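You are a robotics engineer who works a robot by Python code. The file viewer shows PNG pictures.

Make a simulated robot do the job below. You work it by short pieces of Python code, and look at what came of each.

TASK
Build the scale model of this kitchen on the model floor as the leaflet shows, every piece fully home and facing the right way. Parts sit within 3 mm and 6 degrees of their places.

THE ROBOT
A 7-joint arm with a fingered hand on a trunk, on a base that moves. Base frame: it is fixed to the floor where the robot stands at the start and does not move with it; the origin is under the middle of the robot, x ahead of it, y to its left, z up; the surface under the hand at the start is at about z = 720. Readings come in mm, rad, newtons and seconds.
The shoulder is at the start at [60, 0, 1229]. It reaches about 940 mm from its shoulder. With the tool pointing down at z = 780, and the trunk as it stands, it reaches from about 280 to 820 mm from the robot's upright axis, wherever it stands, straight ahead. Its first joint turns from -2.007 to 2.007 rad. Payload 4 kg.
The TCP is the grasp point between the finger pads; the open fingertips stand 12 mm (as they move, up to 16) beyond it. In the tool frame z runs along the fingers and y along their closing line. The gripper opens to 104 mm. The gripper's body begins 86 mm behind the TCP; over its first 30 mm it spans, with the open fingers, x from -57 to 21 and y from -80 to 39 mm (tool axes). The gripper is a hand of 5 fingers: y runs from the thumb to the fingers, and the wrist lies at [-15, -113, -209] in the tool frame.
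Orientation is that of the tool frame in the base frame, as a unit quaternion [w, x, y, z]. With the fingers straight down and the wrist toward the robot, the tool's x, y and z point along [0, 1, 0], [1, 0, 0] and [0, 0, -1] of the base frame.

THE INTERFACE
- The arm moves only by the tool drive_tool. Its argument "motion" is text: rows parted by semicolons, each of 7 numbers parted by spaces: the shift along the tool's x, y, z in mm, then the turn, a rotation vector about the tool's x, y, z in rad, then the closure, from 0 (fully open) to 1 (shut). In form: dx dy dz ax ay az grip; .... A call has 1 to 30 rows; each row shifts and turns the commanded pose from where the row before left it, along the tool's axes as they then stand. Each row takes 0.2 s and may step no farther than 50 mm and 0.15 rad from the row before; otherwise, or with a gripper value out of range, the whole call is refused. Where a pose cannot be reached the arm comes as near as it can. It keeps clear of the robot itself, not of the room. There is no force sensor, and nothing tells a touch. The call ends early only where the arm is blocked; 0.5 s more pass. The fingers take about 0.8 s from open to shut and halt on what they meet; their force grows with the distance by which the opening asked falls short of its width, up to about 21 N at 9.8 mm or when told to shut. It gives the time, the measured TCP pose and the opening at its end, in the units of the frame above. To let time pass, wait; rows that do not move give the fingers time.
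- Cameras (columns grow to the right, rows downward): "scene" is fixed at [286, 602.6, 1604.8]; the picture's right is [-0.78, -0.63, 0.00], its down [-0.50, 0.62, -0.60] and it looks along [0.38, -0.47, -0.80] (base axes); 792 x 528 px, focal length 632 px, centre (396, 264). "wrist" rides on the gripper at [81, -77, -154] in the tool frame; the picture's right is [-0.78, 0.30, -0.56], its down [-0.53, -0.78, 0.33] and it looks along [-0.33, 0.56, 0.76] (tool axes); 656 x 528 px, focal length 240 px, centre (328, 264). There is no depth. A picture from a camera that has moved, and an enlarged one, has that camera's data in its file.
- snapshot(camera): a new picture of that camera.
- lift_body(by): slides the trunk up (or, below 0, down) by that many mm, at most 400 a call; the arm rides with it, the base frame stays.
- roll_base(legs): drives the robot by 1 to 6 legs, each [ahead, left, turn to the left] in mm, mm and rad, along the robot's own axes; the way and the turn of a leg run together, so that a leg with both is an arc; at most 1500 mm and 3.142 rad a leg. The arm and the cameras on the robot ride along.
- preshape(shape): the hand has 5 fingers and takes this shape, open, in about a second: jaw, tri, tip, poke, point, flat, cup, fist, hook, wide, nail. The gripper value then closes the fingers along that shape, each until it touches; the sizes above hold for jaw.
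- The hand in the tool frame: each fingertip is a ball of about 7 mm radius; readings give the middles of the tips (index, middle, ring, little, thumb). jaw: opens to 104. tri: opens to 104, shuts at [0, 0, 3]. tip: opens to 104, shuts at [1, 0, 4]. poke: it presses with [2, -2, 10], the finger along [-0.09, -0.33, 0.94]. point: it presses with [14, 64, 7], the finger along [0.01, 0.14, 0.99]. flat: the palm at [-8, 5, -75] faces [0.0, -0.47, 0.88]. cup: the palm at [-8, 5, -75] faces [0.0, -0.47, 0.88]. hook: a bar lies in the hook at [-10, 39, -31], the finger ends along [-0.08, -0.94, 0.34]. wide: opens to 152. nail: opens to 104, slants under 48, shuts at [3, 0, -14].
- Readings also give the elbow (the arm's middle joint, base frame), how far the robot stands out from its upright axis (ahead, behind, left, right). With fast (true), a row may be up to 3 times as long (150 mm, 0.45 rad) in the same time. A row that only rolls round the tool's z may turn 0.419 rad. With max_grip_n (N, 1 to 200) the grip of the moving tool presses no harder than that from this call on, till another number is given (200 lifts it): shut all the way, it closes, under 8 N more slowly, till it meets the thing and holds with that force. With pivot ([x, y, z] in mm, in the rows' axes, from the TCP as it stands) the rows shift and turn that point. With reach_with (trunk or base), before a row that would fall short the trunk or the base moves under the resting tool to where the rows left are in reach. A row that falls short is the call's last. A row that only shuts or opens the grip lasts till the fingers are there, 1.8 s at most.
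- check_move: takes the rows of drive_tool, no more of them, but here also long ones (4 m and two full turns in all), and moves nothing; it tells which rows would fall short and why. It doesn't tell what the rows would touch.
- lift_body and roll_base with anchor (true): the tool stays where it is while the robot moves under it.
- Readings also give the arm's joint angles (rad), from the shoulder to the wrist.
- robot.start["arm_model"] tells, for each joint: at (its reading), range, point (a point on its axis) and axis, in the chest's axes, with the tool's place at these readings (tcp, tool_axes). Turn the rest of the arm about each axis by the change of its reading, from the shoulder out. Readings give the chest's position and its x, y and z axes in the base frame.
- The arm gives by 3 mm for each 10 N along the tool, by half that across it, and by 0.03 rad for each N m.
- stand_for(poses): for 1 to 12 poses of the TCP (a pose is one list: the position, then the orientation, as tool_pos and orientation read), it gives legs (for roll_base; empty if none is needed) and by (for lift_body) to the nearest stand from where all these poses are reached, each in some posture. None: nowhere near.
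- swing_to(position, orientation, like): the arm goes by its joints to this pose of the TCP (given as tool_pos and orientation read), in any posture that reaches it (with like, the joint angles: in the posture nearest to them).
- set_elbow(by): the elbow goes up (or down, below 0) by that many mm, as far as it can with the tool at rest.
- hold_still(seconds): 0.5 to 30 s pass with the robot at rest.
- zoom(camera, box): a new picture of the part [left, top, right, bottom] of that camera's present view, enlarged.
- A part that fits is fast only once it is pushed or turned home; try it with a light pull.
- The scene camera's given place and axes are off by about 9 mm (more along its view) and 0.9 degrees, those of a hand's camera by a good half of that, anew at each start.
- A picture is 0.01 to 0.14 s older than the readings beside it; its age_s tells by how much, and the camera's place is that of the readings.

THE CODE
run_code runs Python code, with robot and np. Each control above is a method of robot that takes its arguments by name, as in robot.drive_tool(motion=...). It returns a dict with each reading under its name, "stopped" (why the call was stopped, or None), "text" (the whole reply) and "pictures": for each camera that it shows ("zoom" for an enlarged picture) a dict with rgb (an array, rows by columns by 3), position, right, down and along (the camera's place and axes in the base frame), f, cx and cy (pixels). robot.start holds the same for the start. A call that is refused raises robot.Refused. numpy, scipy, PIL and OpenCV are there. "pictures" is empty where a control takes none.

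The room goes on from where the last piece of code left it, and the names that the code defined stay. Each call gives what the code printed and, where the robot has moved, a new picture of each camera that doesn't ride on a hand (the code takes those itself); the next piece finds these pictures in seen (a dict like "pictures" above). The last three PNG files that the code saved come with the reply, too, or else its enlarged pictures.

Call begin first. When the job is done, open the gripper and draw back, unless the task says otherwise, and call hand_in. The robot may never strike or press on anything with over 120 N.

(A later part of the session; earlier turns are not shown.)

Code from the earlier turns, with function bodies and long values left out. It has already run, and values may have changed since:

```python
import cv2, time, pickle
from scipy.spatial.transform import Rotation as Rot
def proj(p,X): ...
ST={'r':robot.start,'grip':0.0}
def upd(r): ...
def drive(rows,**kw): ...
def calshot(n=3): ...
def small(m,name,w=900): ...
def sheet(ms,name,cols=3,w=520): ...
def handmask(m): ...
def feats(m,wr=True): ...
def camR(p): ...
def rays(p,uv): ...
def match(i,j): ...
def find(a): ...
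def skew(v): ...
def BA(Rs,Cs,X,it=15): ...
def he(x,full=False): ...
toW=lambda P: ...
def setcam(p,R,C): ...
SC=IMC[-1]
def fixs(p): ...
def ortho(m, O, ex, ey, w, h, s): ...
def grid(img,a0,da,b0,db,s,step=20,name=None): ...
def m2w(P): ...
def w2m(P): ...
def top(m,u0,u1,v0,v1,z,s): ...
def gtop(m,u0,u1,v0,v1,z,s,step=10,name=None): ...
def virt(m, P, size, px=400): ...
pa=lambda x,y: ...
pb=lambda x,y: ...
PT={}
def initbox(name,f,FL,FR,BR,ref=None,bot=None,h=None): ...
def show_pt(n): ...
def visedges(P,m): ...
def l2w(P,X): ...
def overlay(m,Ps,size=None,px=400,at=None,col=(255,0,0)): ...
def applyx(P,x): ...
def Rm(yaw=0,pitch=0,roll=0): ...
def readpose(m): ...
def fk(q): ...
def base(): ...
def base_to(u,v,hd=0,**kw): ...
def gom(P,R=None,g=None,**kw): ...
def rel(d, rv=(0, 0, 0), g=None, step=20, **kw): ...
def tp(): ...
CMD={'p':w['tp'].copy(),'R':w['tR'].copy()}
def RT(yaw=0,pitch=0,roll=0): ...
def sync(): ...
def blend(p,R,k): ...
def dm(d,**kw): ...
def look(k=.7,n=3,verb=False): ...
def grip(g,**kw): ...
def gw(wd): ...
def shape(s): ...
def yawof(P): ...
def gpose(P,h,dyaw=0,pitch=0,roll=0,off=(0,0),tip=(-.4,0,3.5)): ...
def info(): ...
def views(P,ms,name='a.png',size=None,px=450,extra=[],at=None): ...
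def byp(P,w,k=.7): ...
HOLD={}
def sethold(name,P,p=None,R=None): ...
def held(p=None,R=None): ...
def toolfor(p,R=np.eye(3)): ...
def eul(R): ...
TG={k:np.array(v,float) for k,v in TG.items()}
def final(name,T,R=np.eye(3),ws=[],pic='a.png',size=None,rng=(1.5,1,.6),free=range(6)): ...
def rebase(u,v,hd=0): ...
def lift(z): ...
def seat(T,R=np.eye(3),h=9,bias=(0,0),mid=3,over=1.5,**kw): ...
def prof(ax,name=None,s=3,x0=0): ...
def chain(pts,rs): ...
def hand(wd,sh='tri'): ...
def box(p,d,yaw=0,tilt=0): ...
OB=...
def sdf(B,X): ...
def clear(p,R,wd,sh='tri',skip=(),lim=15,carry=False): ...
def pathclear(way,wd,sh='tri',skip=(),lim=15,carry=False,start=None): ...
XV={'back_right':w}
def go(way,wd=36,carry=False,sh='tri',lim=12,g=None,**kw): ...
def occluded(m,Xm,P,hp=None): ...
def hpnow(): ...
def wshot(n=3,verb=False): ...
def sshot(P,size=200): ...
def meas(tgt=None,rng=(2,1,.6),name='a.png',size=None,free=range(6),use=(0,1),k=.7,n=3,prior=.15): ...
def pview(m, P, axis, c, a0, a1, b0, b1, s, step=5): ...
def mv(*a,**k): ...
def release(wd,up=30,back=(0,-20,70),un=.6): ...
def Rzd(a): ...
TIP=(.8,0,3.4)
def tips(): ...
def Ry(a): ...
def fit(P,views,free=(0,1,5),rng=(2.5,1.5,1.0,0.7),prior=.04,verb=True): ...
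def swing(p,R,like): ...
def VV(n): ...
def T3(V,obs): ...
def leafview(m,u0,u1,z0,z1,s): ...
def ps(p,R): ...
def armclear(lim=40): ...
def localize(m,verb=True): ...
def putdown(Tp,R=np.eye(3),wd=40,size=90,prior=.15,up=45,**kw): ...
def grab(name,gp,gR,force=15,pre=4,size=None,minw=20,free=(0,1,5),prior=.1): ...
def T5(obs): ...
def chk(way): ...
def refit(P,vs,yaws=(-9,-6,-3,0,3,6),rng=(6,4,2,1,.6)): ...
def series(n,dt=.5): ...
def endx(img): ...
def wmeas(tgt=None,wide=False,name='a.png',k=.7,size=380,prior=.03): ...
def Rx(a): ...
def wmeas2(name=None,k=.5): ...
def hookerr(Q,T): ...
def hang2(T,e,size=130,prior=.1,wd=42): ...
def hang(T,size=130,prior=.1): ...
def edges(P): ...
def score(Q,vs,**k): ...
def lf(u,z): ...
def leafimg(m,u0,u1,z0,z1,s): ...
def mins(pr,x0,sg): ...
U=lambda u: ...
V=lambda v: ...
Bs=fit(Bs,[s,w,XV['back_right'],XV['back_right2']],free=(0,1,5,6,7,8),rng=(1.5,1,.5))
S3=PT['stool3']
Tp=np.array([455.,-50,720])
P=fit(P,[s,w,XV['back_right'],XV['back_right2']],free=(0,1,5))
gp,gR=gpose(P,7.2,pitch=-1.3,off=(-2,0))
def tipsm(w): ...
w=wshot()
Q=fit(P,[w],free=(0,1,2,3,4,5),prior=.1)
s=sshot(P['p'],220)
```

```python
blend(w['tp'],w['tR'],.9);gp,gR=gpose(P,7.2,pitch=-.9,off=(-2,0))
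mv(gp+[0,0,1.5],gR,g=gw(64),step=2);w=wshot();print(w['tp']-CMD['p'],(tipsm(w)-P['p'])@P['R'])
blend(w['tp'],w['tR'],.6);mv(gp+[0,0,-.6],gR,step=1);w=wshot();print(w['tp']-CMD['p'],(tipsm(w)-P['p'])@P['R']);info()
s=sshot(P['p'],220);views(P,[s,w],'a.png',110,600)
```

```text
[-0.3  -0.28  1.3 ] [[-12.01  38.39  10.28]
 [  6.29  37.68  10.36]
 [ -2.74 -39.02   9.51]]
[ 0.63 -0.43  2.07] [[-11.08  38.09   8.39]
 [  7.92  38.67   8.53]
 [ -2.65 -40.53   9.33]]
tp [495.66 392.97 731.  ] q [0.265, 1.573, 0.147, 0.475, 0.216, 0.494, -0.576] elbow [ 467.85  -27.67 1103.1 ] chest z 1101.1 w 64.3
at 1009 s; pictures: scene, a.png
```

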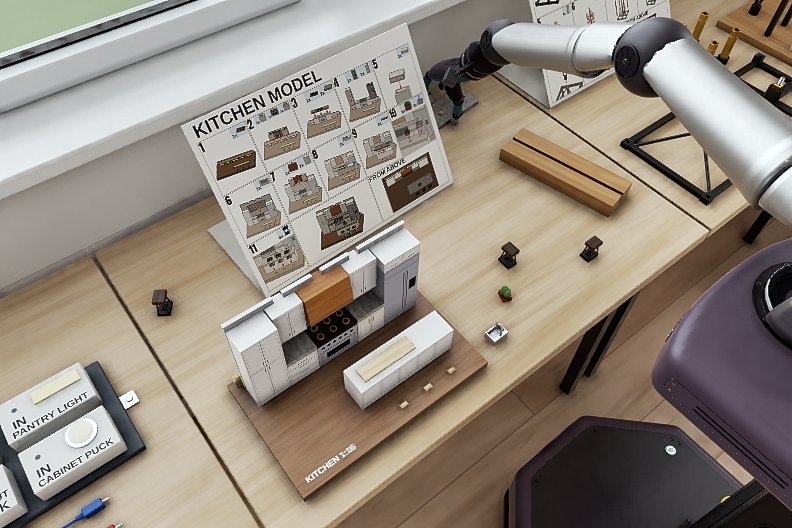

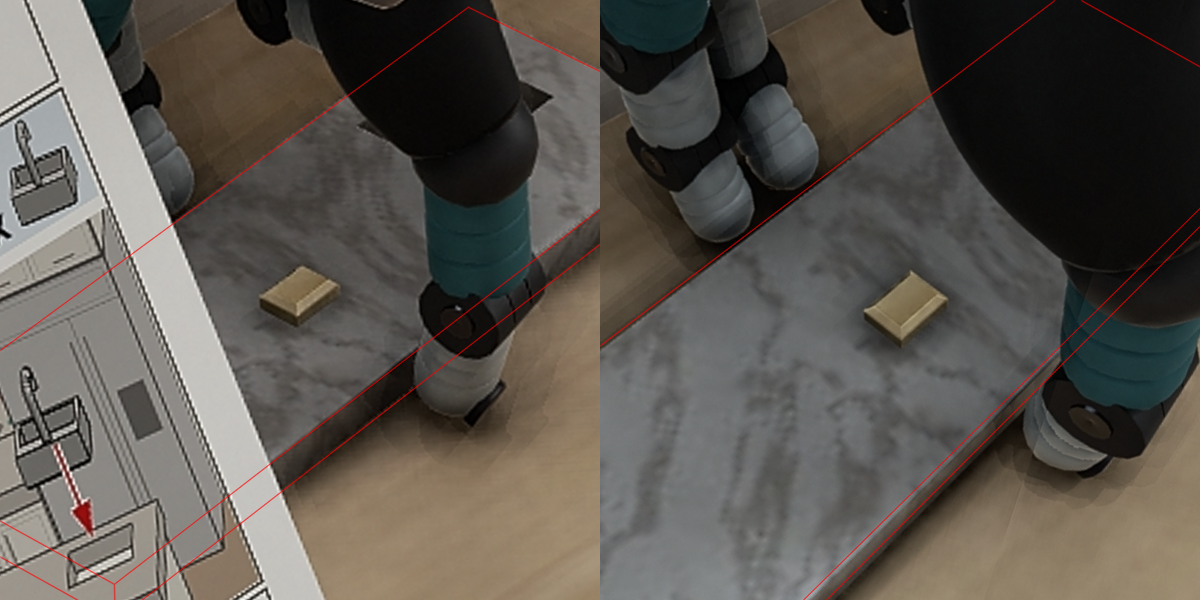

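```python
def tipview(w,s,name,size=40):
    X=tipsm(w);ims=[]
    for m,i in((s,2),(w,2),(s,1),(w,0)):
        V=virt(m,m2w(X[i]),size,450);im=np.ascontiguousarray(V['rgb'])
        for x in X:
            q=proj(V,m2w(x));cv2.circle(im,(int(q[0]),int(q[1])),int(7*450/size),(0,255,0),1,cv2.LINE_AA)
            q=proj(V,m2w([x[0],x[1],720]));cv2.circle(im,(int(q[0]),int(q[1])),2,(255,0,0),-1)
        ims.append(im)
    sheet(ims,name,4,450)
print(ST['r']['fingertips']);tipview(w,s,'a.png')
dm([0,0,-1.5],step=1);w=wshot();Q=fit(P,[w],free=range(6),prior=.1);print(w['tp']-CMD['p'],eul(w['tR']@CMD['R'].T),(tipsm(w)-P['p'])@P['R'],(tipsm(w)-Q['p'])@Q['R']);print(ST['r']['fingertips'],tp())
s=sshot(P['p'],220);tipview(w,s,'b.png')
```

```text
[[9.3, 38.6, 4.1], [-9.7, 39.2, 4.0], [-25.9, -7.1, -55.8], [-35.3, -7.9, -62.3], [0.8, -40.0, 2.5]]
  n 31 med 0.02 inl 1.00 dx [ 1.28 -0.77  0.46 -0.41 -0.06 -0.03]
[ 0.81 -0.18  3.47] [-0.44 -0.12 -0.06] [[-10.86  38.31   8.26]
 [  8.14  38.89   8.38]
 [ -2.45 -40.31   9.25]] [[-12.07  39.19   8.08]
 [  6.93  39.78   8.21]
 [ -3.62 -39.43   8.51]]
[[9.3, 38.6, 4.1], [-9.7, 39.2, 4.0], [-25.9, -7.1, -55.8], [-35.3, -7.9, -62.3], [0.8, -40.0, 2.5]] [495.81 393.21 730.9 ]
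at 1010 s; pictures: scene, a.png, b.png
```

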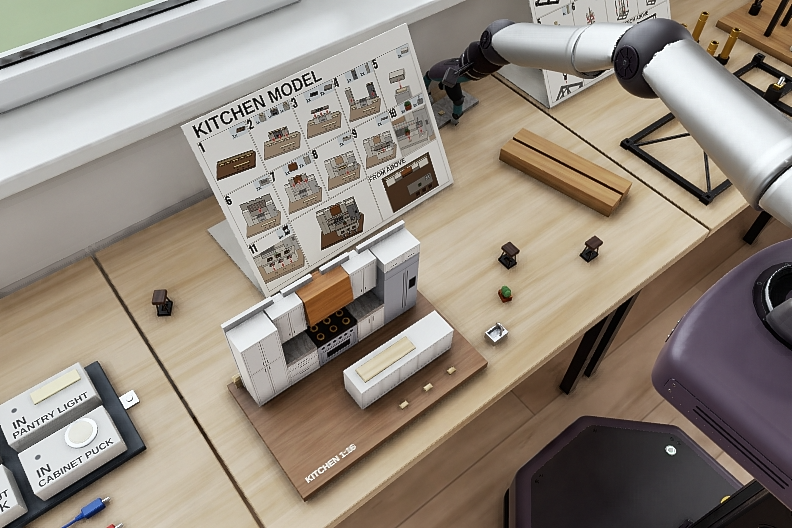

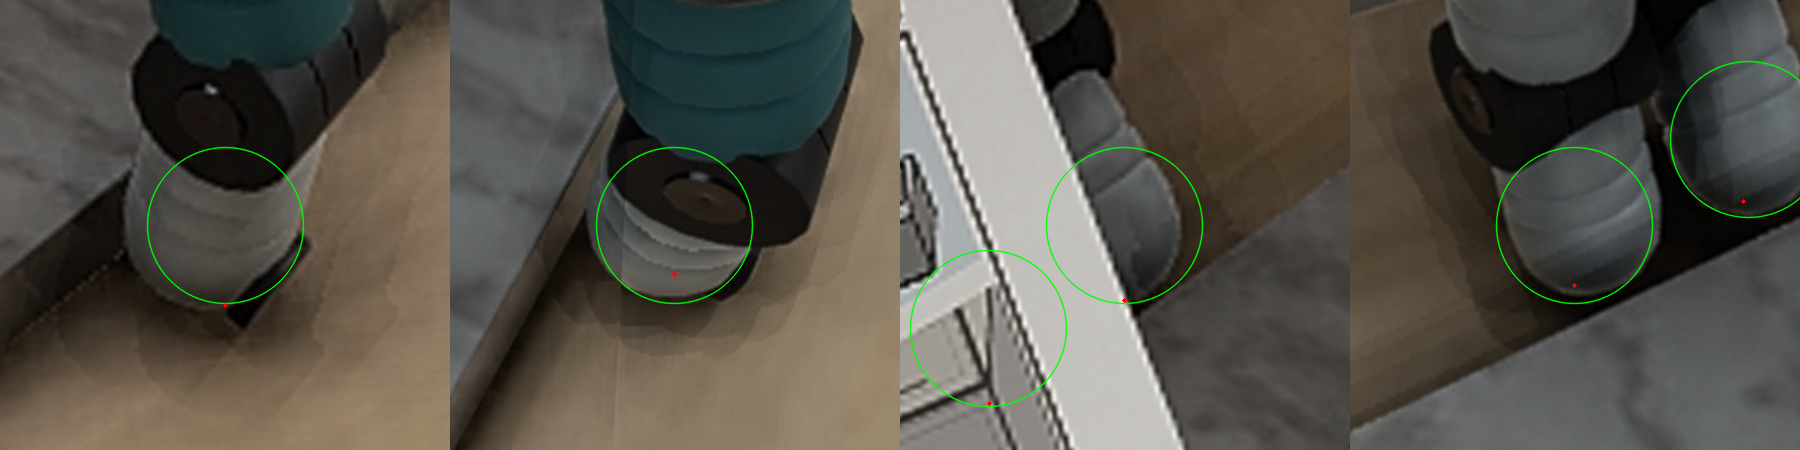

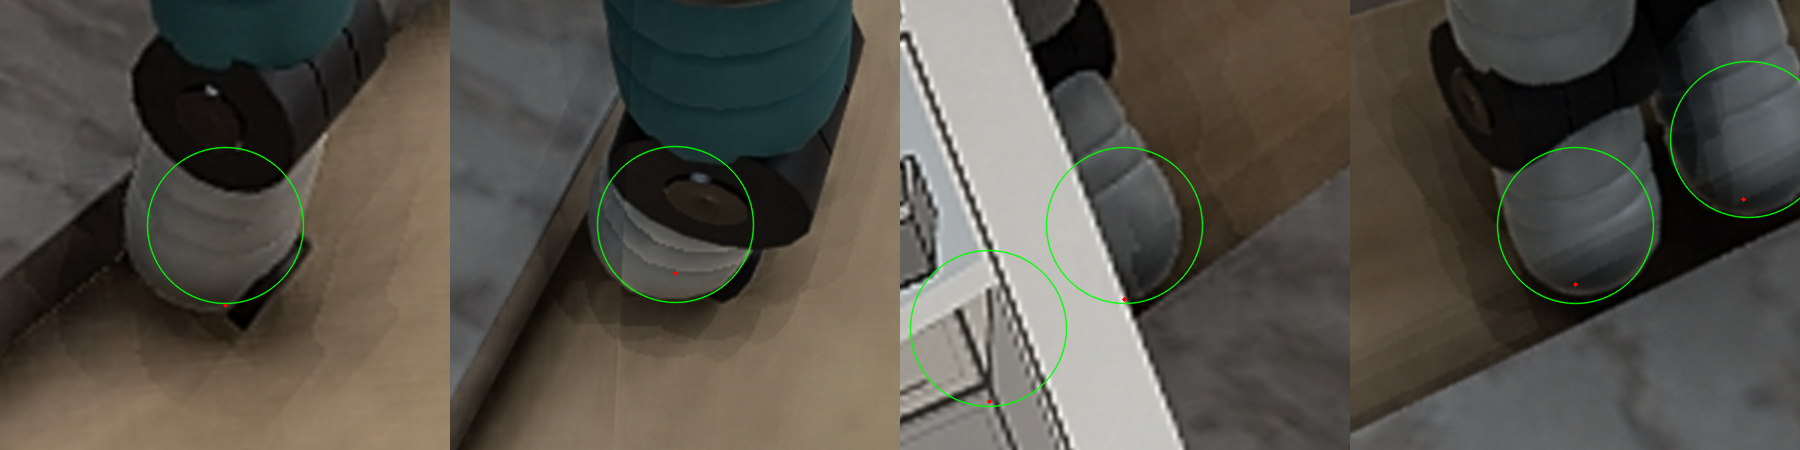

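```python
dm([0,.5,2.2],step=1.2);grip(1,max_grip_n=7)
w=wshot();Q=fit(P,[w],free=range(6),prior=.1);sethold('itop',Q,w['tp'],w['tR']);HOLD['minw']=48;tips();print(w['tp']-CMD['p'])
def rel(name=None,size=200):
    w=wshot();Q=fit(held(w['tp'],w['tR']),[w],free=range(6),rng=(2,1,.6),prior=.1,verb=False);sethold(HOLD['name'],Q,w['tp'],w['tR']);ST['Q']=Q
    print('  part',Q['p'],eul(Q['R']),'w',ST['r']['gripper_width']);tips()
    if name: views(Q,[sshot(Q['p'],220),w],name,size,600)
    return Q
dm([0,0,7],step=1.2);rel()
upd(robot.hold_still(seconds=3));rel('a.png')
```

```text
width 55.6 [[9.2, 32.8, 4.5], [-8.2, 33.6, 4.2], [0.2, -37.6, 3.5]]
  n 31 med 0.04 inl 1.00 dx [-0.06  0.09  0.4  -0.38  0.01 -0.06]
  tips in part [[-12.2, 34.4, 7.8], [5.2, 35.2, 8.2], [-3.2, -36.0, 7.7]]
[-0.83  1.17  1.41]
  part [499.4  391.61 725.31] [-0.21  0.28  6.3 ] w 52.6
  tips in part [[-11.3, 34.6, 7.2], [6.7, 32.7, 8.6], [-3.3, -34.4, 9.0]]
  part [499.31 391.61 725.43] [-0.07  0.33  6.25] w 52.6
  tips in part [[-11.3, 34.6, 7.2], [6.7, 32.7, 8.6], [-3.2, -34.4, 9.2]]
at 1016 s; pictures: scene, a.png
```

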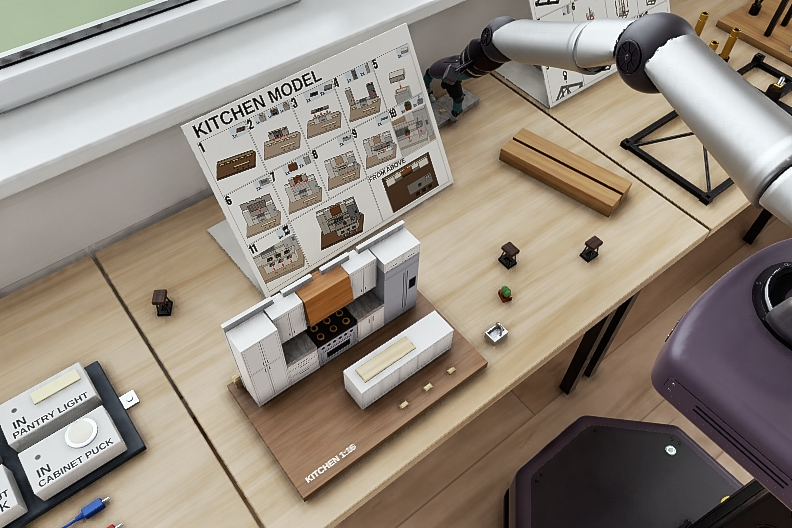

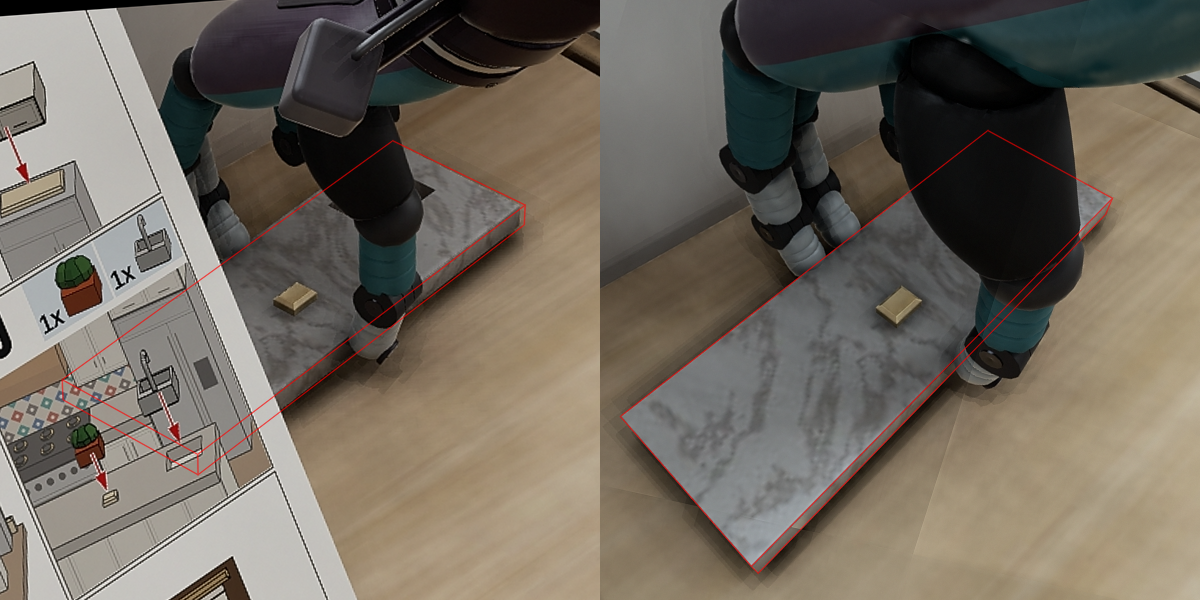

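```python
Hd=dict(OB['holder']);print(yawof(Hd));Hd['name']='holder';Hd=fit(Hd,[SC,XV['leaf4'],XV['isl2']],free=(0,1,5,6,7,8),rng=(3,1.5,.8));print(Hd['p'],Hd['d'],yawof(Hd));OB['holder']=Hd
mv(*toolfor([495,370,728],Rzd(4)),step=5,astep=.02);mv(*toolfor([486,300,728],Rzd(0)),step=7,astep=.02);rel();info();armclear()
s=sshot([500,220,730],300);views(Hd,[s],'a.png',330,700,extra=[ST['Q']],at=[510,210,730])
```

```text
102.80000000000001
  n 73 med 0.21 inl 0.66 dx [ 0.47  0.28 -0.82  0.21  5.76 -1.84]
[565.97 114.28 720.  ] [240.21  71.76  28.16] 101.98122330043931
  part [487.45 300.26 728.57] [-0.46 -1.09  1.19] w 52.3
  tips in part [[-12.2, 33.2, 8.5], [6.2, 34.0, 8.8], [-3.4, -35.0, 9.3]]
tp [483.07 301.62 741.4 ] q [0.314, 1.255, 0.166, 1.169, 0.234, 0.094, -0.541] elbow [ 479.    -49.05 1210.8 ] chest z 1101.0 w 52.3
  forearm []
at 1020 s; pictures: scene, a.png
```

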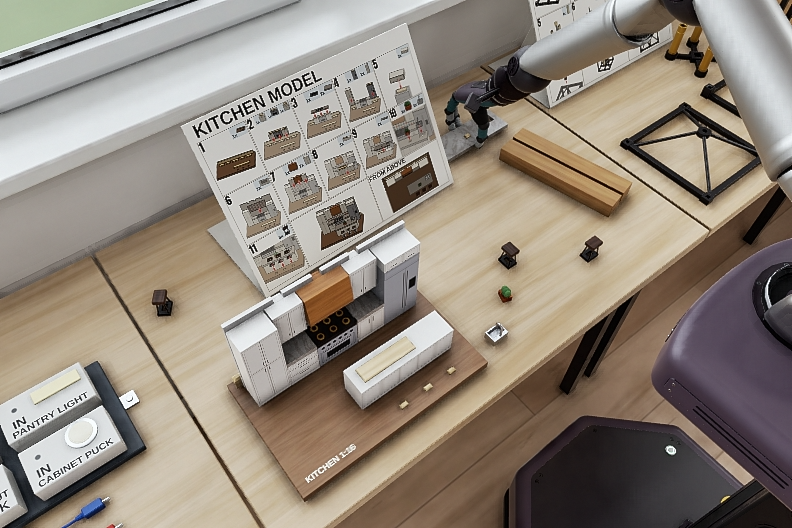

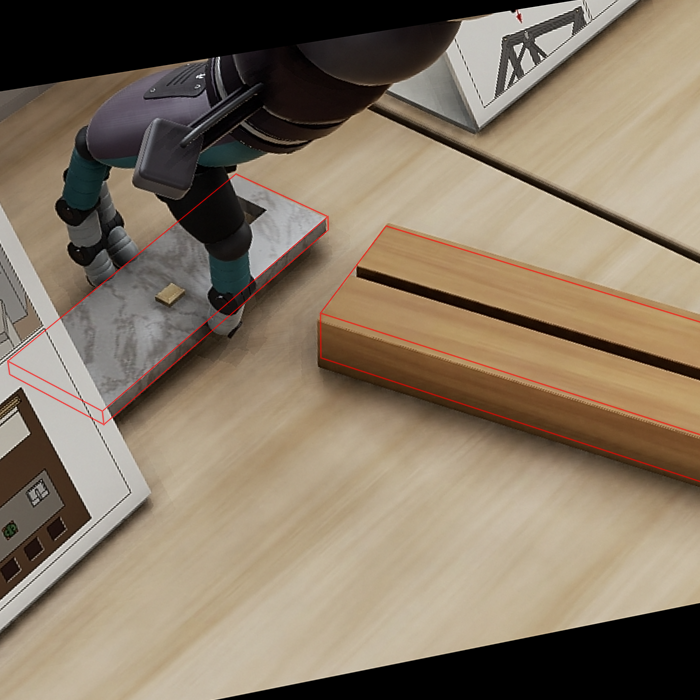

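```python
Hd['d']=np.array([240,72,31.]);Hd['p']=Hd['p']+[-2,0,0]
for i in range(2): Hd=fit(Hd,[SC,XV['leaf4'],XV['isl2'],s,XV['st3']],free=(0,1,5,6,7,8),rng=(3,1.5,.8),prior=.02)
print(Hd['p'],Hd['d'],yawof(Hd));OB['holder']=Hd
views(Hd,[s,XV['leaf4']],'a.png',300,600)
```

```text
n 191 med 0.10 inl 0.84 dx [ 1.39 -0.46  0.83 -0.77  7.64 -1.78]
  n 191 med 0.11 inl 0.84 dx [-0.02 -0.03 -0.01  0.05 -0.03  0.02]
[565.34 113.79 720.  ] [239.28  79.6   29.24] 102.79758415176931
at 1020 s; pictures: a.png
```

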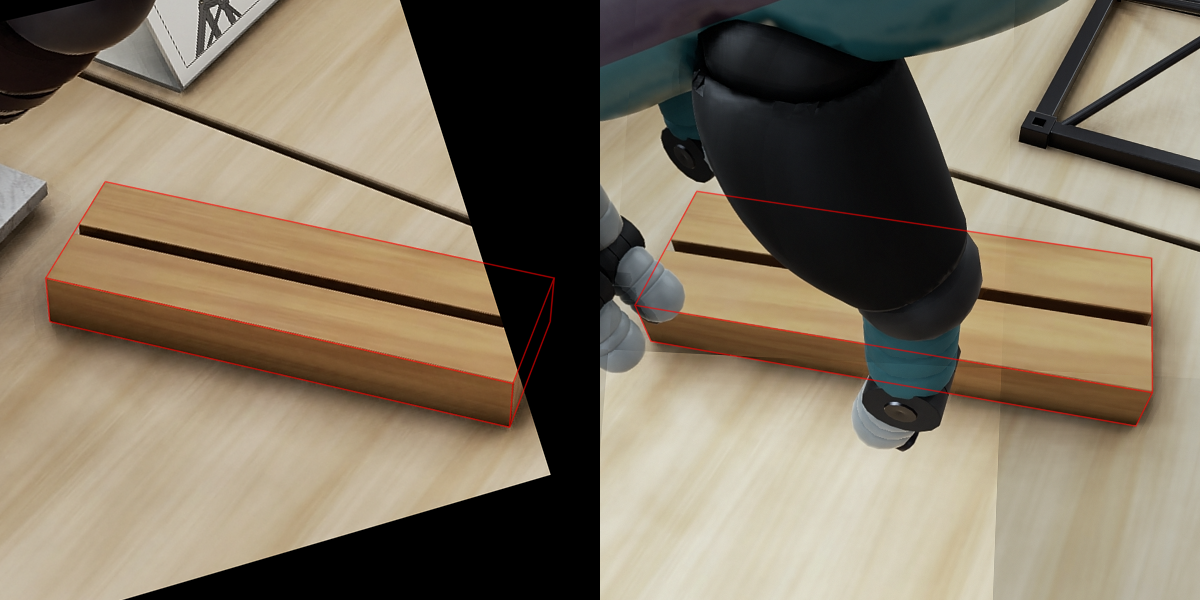

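```python
tl=np.radians(10.9);Rl=Rzd(12.8)@Rot.from_rotvec([0,-tl,0]).as_matrix();Cl=np.array([450.9,128.8,736.2])
way=[toolfor([490,295,756],Rzd(0)),toolfor([490,160,756],Rzd(6)),toolfor(Cl+[0,0,20],Rzd(12.8)),toolfor(Cl+[0,0,7],Rl)]
pathclear(way,56,'tri',lim=14,carry=True)
mv(*way[0],step=4);rel();mv(*way[1],step=7,astep=.02);rel();mv(*way[2],step=6,astep=.02);mv(*way[3],step=3,astep=.02);Q=meas(Cl,size=230,prior=.1);tips()
```

```text
leg 0 [(7.0, 'table', 'HELD')]
  leg 1 [(6.8, 'holder', 'HELD')]
  leg 2 [(6.8, 'holder', 'HELD')]
  leg 3 [(6.9, 'holder', 'HELD'), (7.0, 'table', 'HELD')]
  part [488.73 295.17 755.49] [ 0.53  1.28 -1.13] w 52.4
  tips in part [[-12.2, 32.8, 8.1], [5.9, 32.8, 8.7], [-2.8, -35.9, 9.4]]
  part [490.1  159.84 755.67] [0.82 0.58 5.17] w 52.2
  tips in part [[-10.7, 33.2, 8.3], [5.7, 33.0, 8.4], [-3.8, -35.7, 9.9]]
  n 66 med 0.07 inl 0.89 dx [-0.37 -0.08 -0.08  0.38 -0.3  -0.66]
  part [447.7  128.63 742.17] rot [  2.57 -10.38  11.66] err [-3.2  -0.17  5.97]
  tips in part [[-11.0, 33.7, 8.7], [5.7, 33.1, 8.3], [-2.3, -34.9, 9.5]]
at 1032 s; pictures: scene, a.png
```

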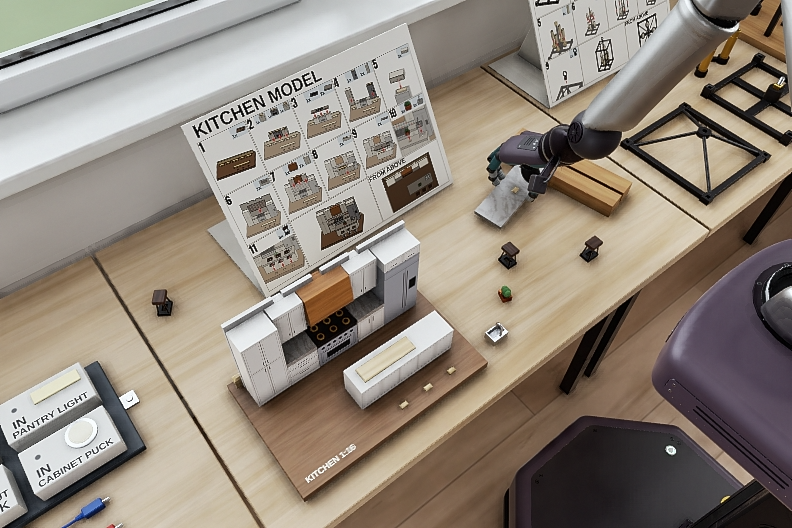

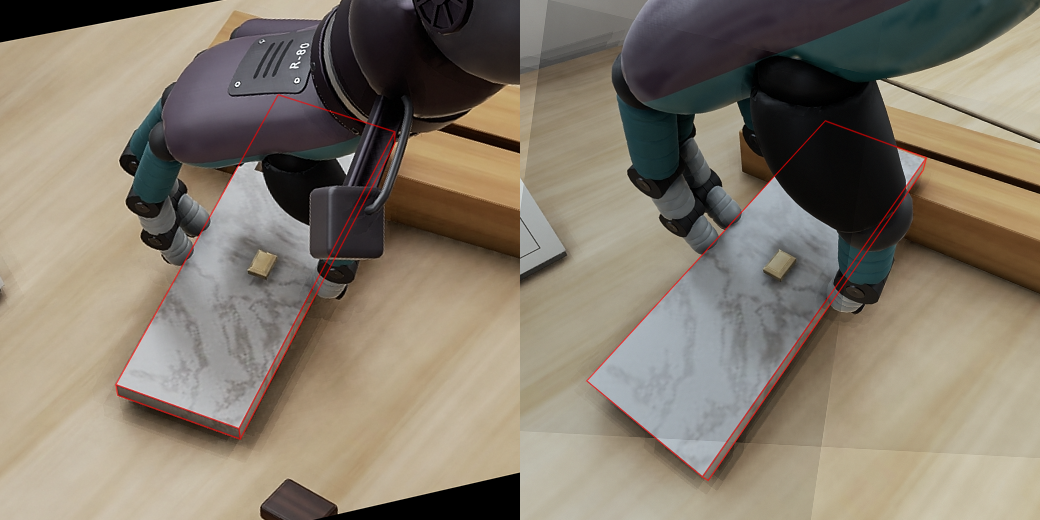

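```python
mv(*toolfor(Cl+[0,0,1.5],Rl),step=2);mv(*toolfor(Cl+[0,0,-.6],Rl),step=1);Q=rel()
drive([[0,0,0,0,0,0,gw(x)] for x in np.linspace(52,66,5)]);HOLD.clear()
w=look();s=sshot(Q['p'],220);P=fit(Q,[s,w],free=range(6),prior=.1);PT['itop']=P;print(P['p'],eul(P['R']))
gR=P['R']@RT(0,-.9,0);gp=P['p']+P['R']@[-2,0,4.0]-gR@np.array([-.4,0,3.5])
print(clear(gp,gR,66,skip=('itop',),lim=15))
mv(gp,gR,step=2);w=look();mv(gp,gR);grip(1,max_grip_n=10)
w=wshot();Q=fit(P,[w],free=range(6),prior=.1);sethold('itop',Q,w['tp'],w['tR']);HOLD['minw']=48;tips()
dm([0,0,8],step=2);rel('a.png')
```

```text
part [450.82 128.92 736.54] [  1.18 -11.1   12.99] w 52.3
  tips in part [[-11.0, 33.6, 8.4], [6.0, 33.9, 8.6], [-2.7, -35.1, 8.8]]
  n 68 med 0.09 inl 0.97 dx [-0.02 -0.31  0.59 -0.65 -0.47 -0.18]
[450.84 128.56 737.13] [  0.46 -11.5   12.88]
[(11.6, 'table', 'index')]
  width 52.6 [[9.2, 34.2, 4.3], [-8.6, 33.7, 3.3], [0.1, -35.0, 2.8]]
  n 31 med 0.03 inl 0.97 dx [-0.29 -0.35  0.24 -0.38  0.28  0.11]
  tips in part [[-11.2, 34.2, 3.4], [6.6, 33.7, 4.6], [-2.1, -35.0, 3.6]]
  part [450.17 129.17 745.32] [  0.87 -11.36  12.74] w 52.4
  tips in part [[-9.8, 33.3, 5.0], [6.6, 33.4, 5.0], [-1.8, -35.3, 5.0]]
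at 1039 s; pictures: scene, a.png
```

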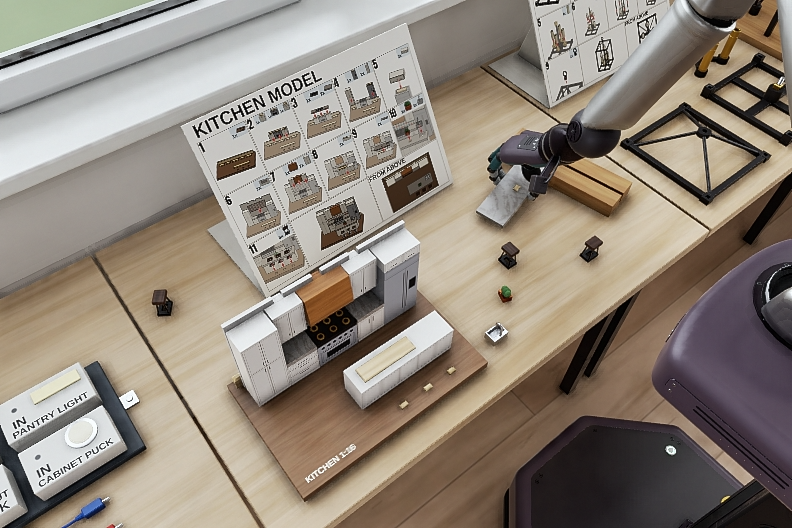

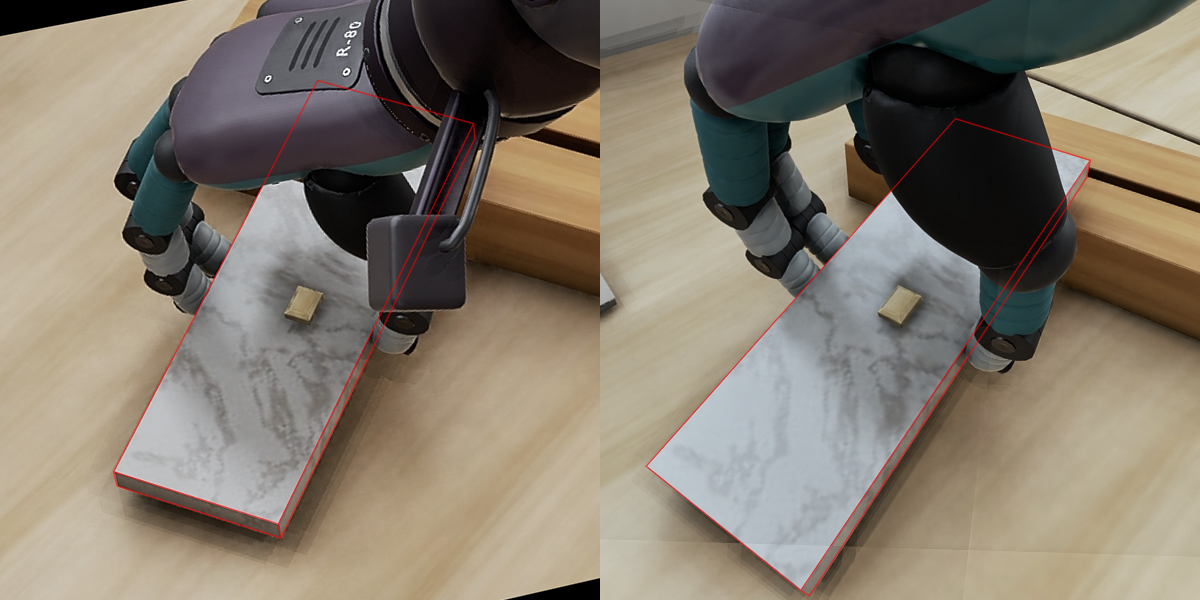

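```python
T=TG['itop']
way=[toolfor([445,120,790],Rzd(10)),toolfor([380,30,795],Rzd(0)),toolfor([270,-42,806]),toolfor(T+[0,-7,17])]
pathclear(way,56,'tri',lim=14,carry=True)
mv(*way[0],step=6,astep=.03);mv(*way[1],step=12,astep=.03);rel();lift(1190);look();info()
mv(*way[2],step=12);rel();info();armclear()
mv(*toolfor(T+[0,-7,17]),step=12);Q=meas(T,size=230,prior=.1);tips();info()
```

```text
leg 0 [(7.9, 'table', 'HELD'), (8.6, 'holder', 'HELD')]
  part [381.61  30.94 794.89] [-0.88 -1.02  0.34] w 52.4
  tips in part [[-11.4, 34.2, 4.9], [7.7, 32.0, 4.5], [-2.4, -34.9, 4.3]]
tp [380.34  30.11 801.8 ] q [0.489, 1.129, 0.407, 2.154, 0.176, -0.742, -0.593] elbow [ 523.58  -89.36 1338.1 ] chest z 1186.6 w 52.4
  part [269.81 -42.71 807.01] [-0.79 -1.43  0.2 ] w 52.4
  tips in part [[-11.3, 34.2, 4.6], [7.8, 32.0, 4.2], [-2.3, -34.9, 4.2]]
tp [266.79 -43.47 814.8 ] q [0.195, 1.203, 0.536, 2.313, 0.459, -1.087, -0.536] elbow [ 437.77  -48.77 1317.2 ] chest z 1189.6 w 52.4
  forearm []
  n 59 med 0.05 inl 0.98 dx [-0.17  0.11 -0.27  1.22  0.81 -0.55]
  part [ 52.56 -41.44 805.73] rot [ 1.33  0.59 -0.33] err [-0.34 -6.74 16.13]
  tips in part [[-9.8, 33.6, 4.7], [6.7, 33.3, 5.1], [-1.8, -35.0, 5.2]]
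tp [ 50.83 -40.65 813.4 ] q [-0.274, 1.325, 0.801, 1.911, 0.953, -1.204, -0.691] elbow [ 283.51  -42.8  1270.8 ] chest z 1186.3 w 52.5
at 1054 s; pictures: scene, a.png
```

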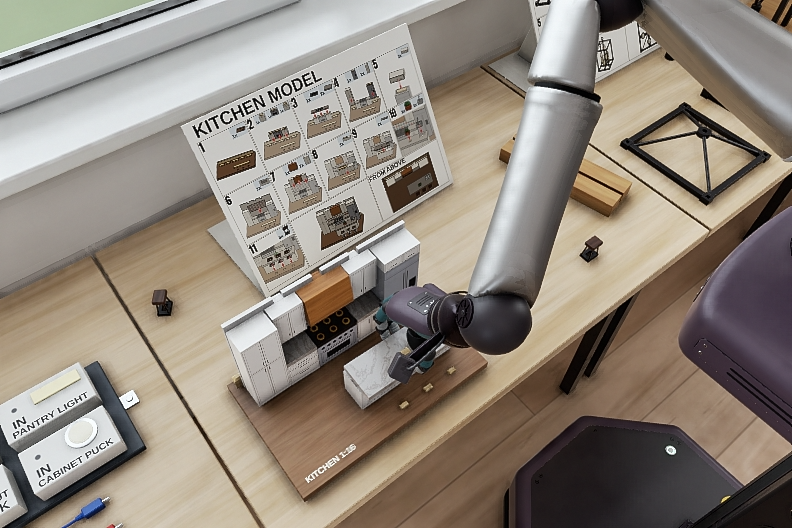

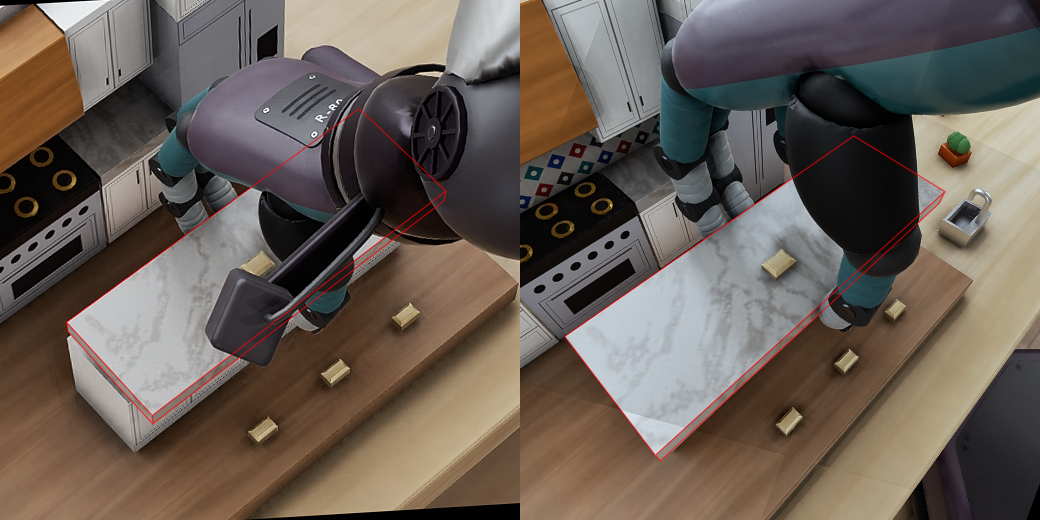

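```python
for i in range(3):
    mv(*toolfor(T+[0,0,7]),step=4);Q=meas(T,name=None,prior=.1)
    if np.abs((Q['p']-T)[:2]).max()<.5 and np.abs(eul(Q['R'])).max()<.5: break
dm([0,0,-(Q['p']-T)[2]+1.5],step=1.5);c=CMD['p'].copy();Q=meas(T,k=0,name=None,prior=.1);print(ST['w']['tp']-c)
dm([0,0,-2.3],step=1.2);c=CMD['p'].copy();Q=meas(T,k=0,size=200,prior=.1);print(ST['w']['tp']-c);tips()
```

```text
n 60 med 0.03 inl 0.97 dx [ 0.1   0.18 -0.16 -0.27 -1.22  0.39]
  part [ 52.63 -34.69 796.61] rot [-0.22 -0.95  0.6 ] err [-0.27  0.01  7.01]
  n 61 med 0.09 inl 0.97 dx [ 0.01 -0.09  0.    0.21  0.06  0.02]
  part [ 53.77 -33.94 796.07] rot [-0.12 -0.29  0.15] err [0.87 0.76 6.47]
  n 62 med 0.04 inl 0.98 dx [ 0.01  0.02  0.01  0.02 -0.07 -0.01]
  part [ 53.31 -35.07 797.01] rot [0.13 0.02 0.12] err [ 0.41 -0.37  7.41]
  n 60 med 0.04 inl 1.00 dx [-0.07  0.23  0.34 -0.09  0.41  0.19]
  part [ 53.33 -34.68 792.55] rot [0.09 0.48 0.29] err [0.43 0.02 2.95]
[0.24 0.04 1.24]
  n 60 med 0.03 inl 1.00 dx [ 0.02  0.14  0.   -0.5  -0.32 -0.24]
  part [ 53.26 -34.79 790.14] rot [-0.51  0.13  0.06] err [ 0.36 -0.09  0.54]
[ 0.13 -0.16  1.12]
  tips in part [[-9.6, 33.2, 5.1], [6.8, 33.3, 5.1], [-2.2, -34.2, 4.7]]
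at 1059 s; pictures: scene, a.png
```

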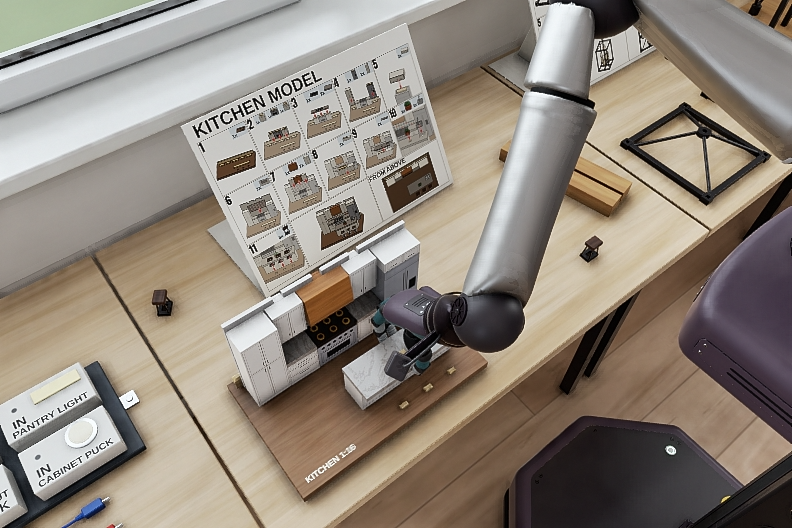

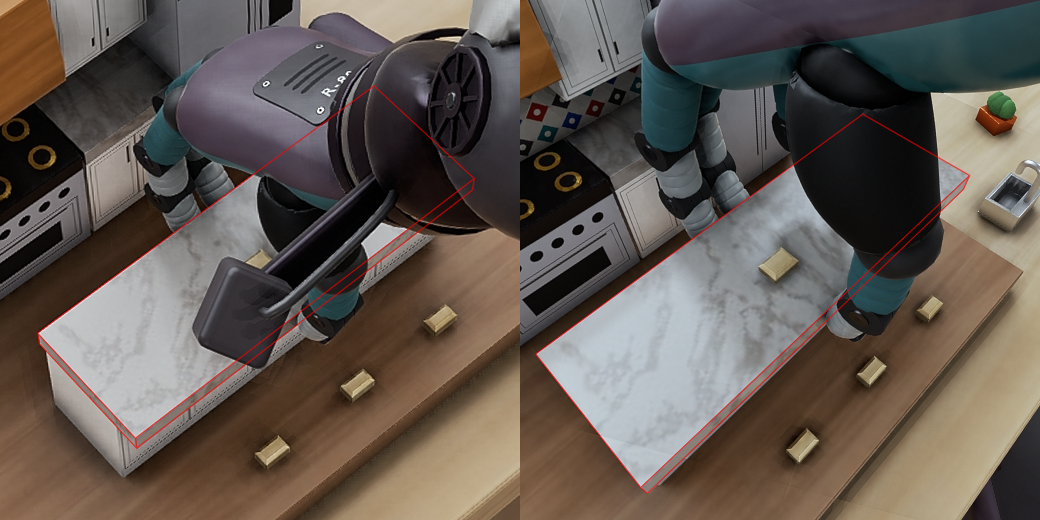

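```python
dm([0,0,-1],step=1);c=CMD['p'].copy();Q=meas(T,k=0,name=None,prior=.1);print(ST['w']['tp']-c)
dm([0,0,1.6]);drive([[0,0,0,0,0,0,gw(x)] for x in np.linspace(52,65,5)]);PT['itop']=dict(Q);HOLD.clear();dm([0,0,20],step=5);dm([0,-25,45]);w1=look();XV['it2']=w1
mv([230,-70,900],RT(0,0,0));w=look();XV['it3']=w;final('itop',T,ws=[w1,w],size=220)
s=sshot(T,220);XV['it_s']=s;P=PT['itop'];z=P['p'][2]+8.5
sheet([gtop(m,20,145,-70,0,z,7,10) for m in(s,w1,w)],'b.png',2,875)
```

```text
n 60 med 0.05 inl 0.98 dx [ 0.06 -0.05 -0.06  0.05  0.03 -0.  ]
  part [ 53.25 -34.81 790.12] rot [-0.48  0.16  0.04] err [ 0.35 -0.11  0.52]
[ 0.06 -0.12  2.15]
  n 151 med 0.09 inl 0.90 dx [ 0.5   0.05  0.3  -0.2   0.03  0.04]
itop err [0.5  0.03 0.3 ] rot [-0.2   0.03  0.04]
at 1065 s; pictures: scene, a.png, b.png
```

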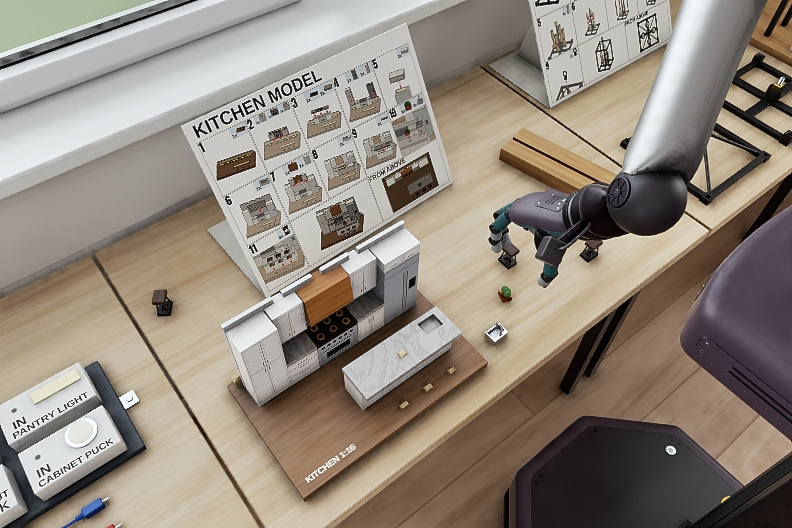

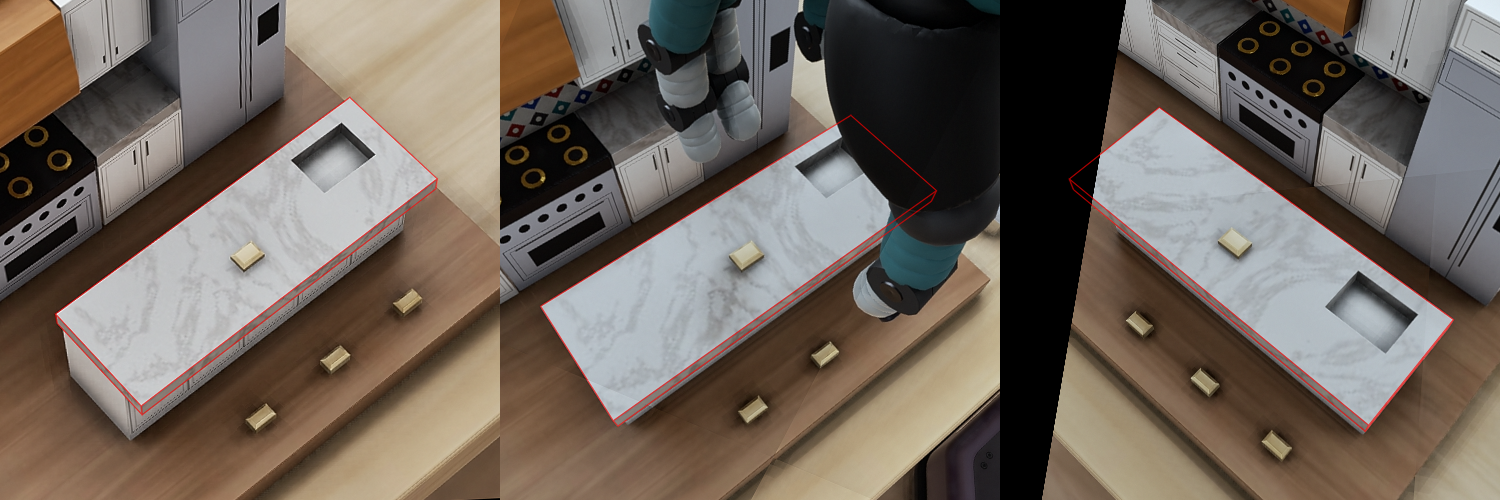

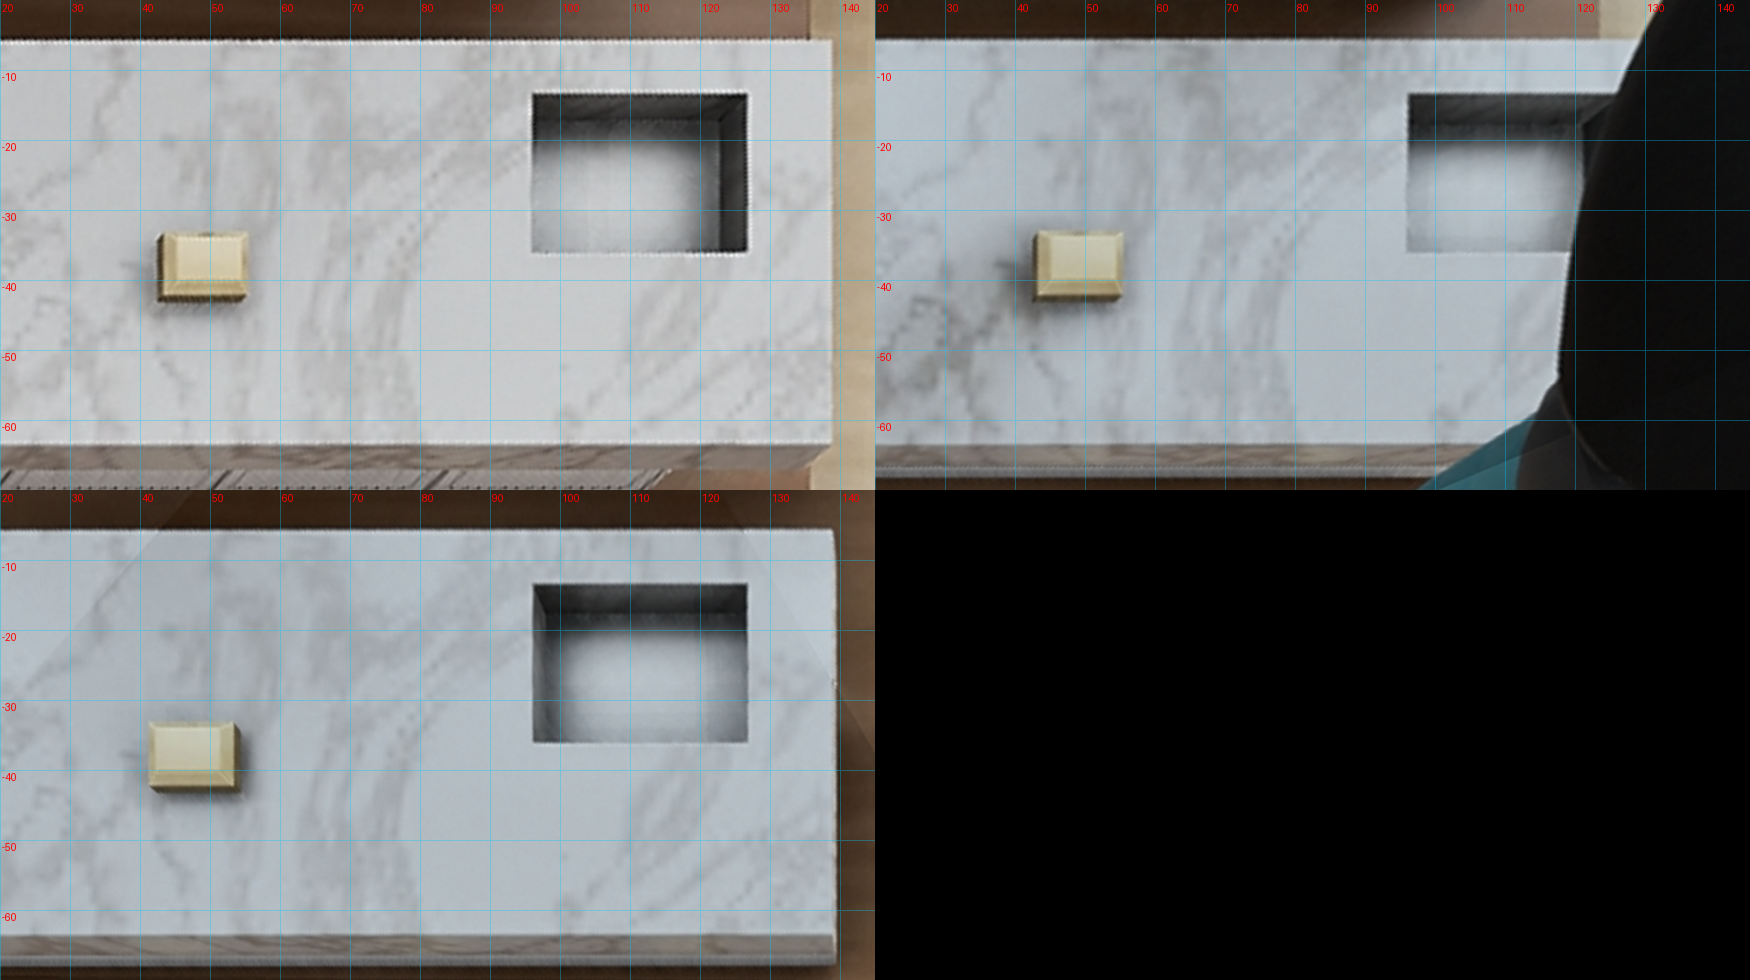

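```python
st=box([48.35,-38.7,798.4],[12,9,2.2]);st['name']='itop';st=fit(st,[s,w1,w],free=(0,1,6,7,8),rng=(1.2,.8,.5));print(st['p'],st['d'])
TG['plant']=np.array([st['p'][0],st['p'][1],798.4]);TG['sink']=np.array([111.4,-24.65,789.7])
print(PT['plant'],PT['sink'])
shape('tip');grip(gw(30));P=PT['plant'];gp,gR=gpose(P,9.5,tip=TIP);print(clear(gp,gR,30,'tip',skip=('plant',),lim=30))
chk([(gp+[0,0,70],gR),(gp,gR)])
go([(gp+[0,0,70],gR)],wd=30,sh='tip');info();armclear()
w=look();s=sshot(P['p'],150);P=fit(P,[s,w,XV['it3']],free=(0,1,5),rng=(1.5,1,.6));PT['plant']=P;print(P['p'],yawof(P));views(P,[s,w],'a.png',60,500)
```

```text
n 36 med 0.04 inl 0.83 dx [ 0.07 -0.43  0.09 -0.69  0.47]
[ 48.42 -39.13 798.4 ] [12.09  8.31  2.67]
{'p': array([278.81, -24.2 , 720.  ]), 'd': array([20., 16., 11.]), 'R': array([[ 0.34, -0.94,  0.  ],
       [ 0.94,  0.34,  0.  ],
       [ 0.  ,  0.  ,  1.  ]]), 'name': 'plant', 'x': [((0, 0, 12), (19, 13, 13))], 'skip': {12, 13, 14, 15, 16, 17, 18, 19, 20, 21, 22, 23}} {'p': array([214.63, -70.42, 720.  ]), 'd': array([29.6, 21.5, 14.4]), 'R': array([[ 1.  , -0.01,  0.  ],
       [ 0.01,  1.  ,  0.  ],
       [ 0.  ,  0.  ,  1.  ]]), 'name': 'sink', 'x': [((0, -1, 15), (3.5, 15, 30))], 'skip': {12, 13, 14, 15, 16, 17, 18, 19, 20, 21, 22, 23}}
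  width 27.9 [[-0.4, 19.9, 4.1], [-8.2, -3.8, -47.6], [-0.3, -21.2, 3.4]]
[(1.9, 'table', 'index'), (26.4, 'stool2', 'little')]
4 every row is in reach

tp [277.58 -26.03 800.  ] q [0.691, 1.262, 0.656, 2.056, -0.487, -0.049, -1.168] elbow [ 584.12 -110.27 1290.7 ] chest z 1187.4 w 28.7
  forearm []
  n 40 med 0.13 inl 0.78 dx [-0.06  0.03  0.24]
[278.75 -24.18 720.  ] 70.0651090976691
at 1072 s; pictures: scene, a.png
```

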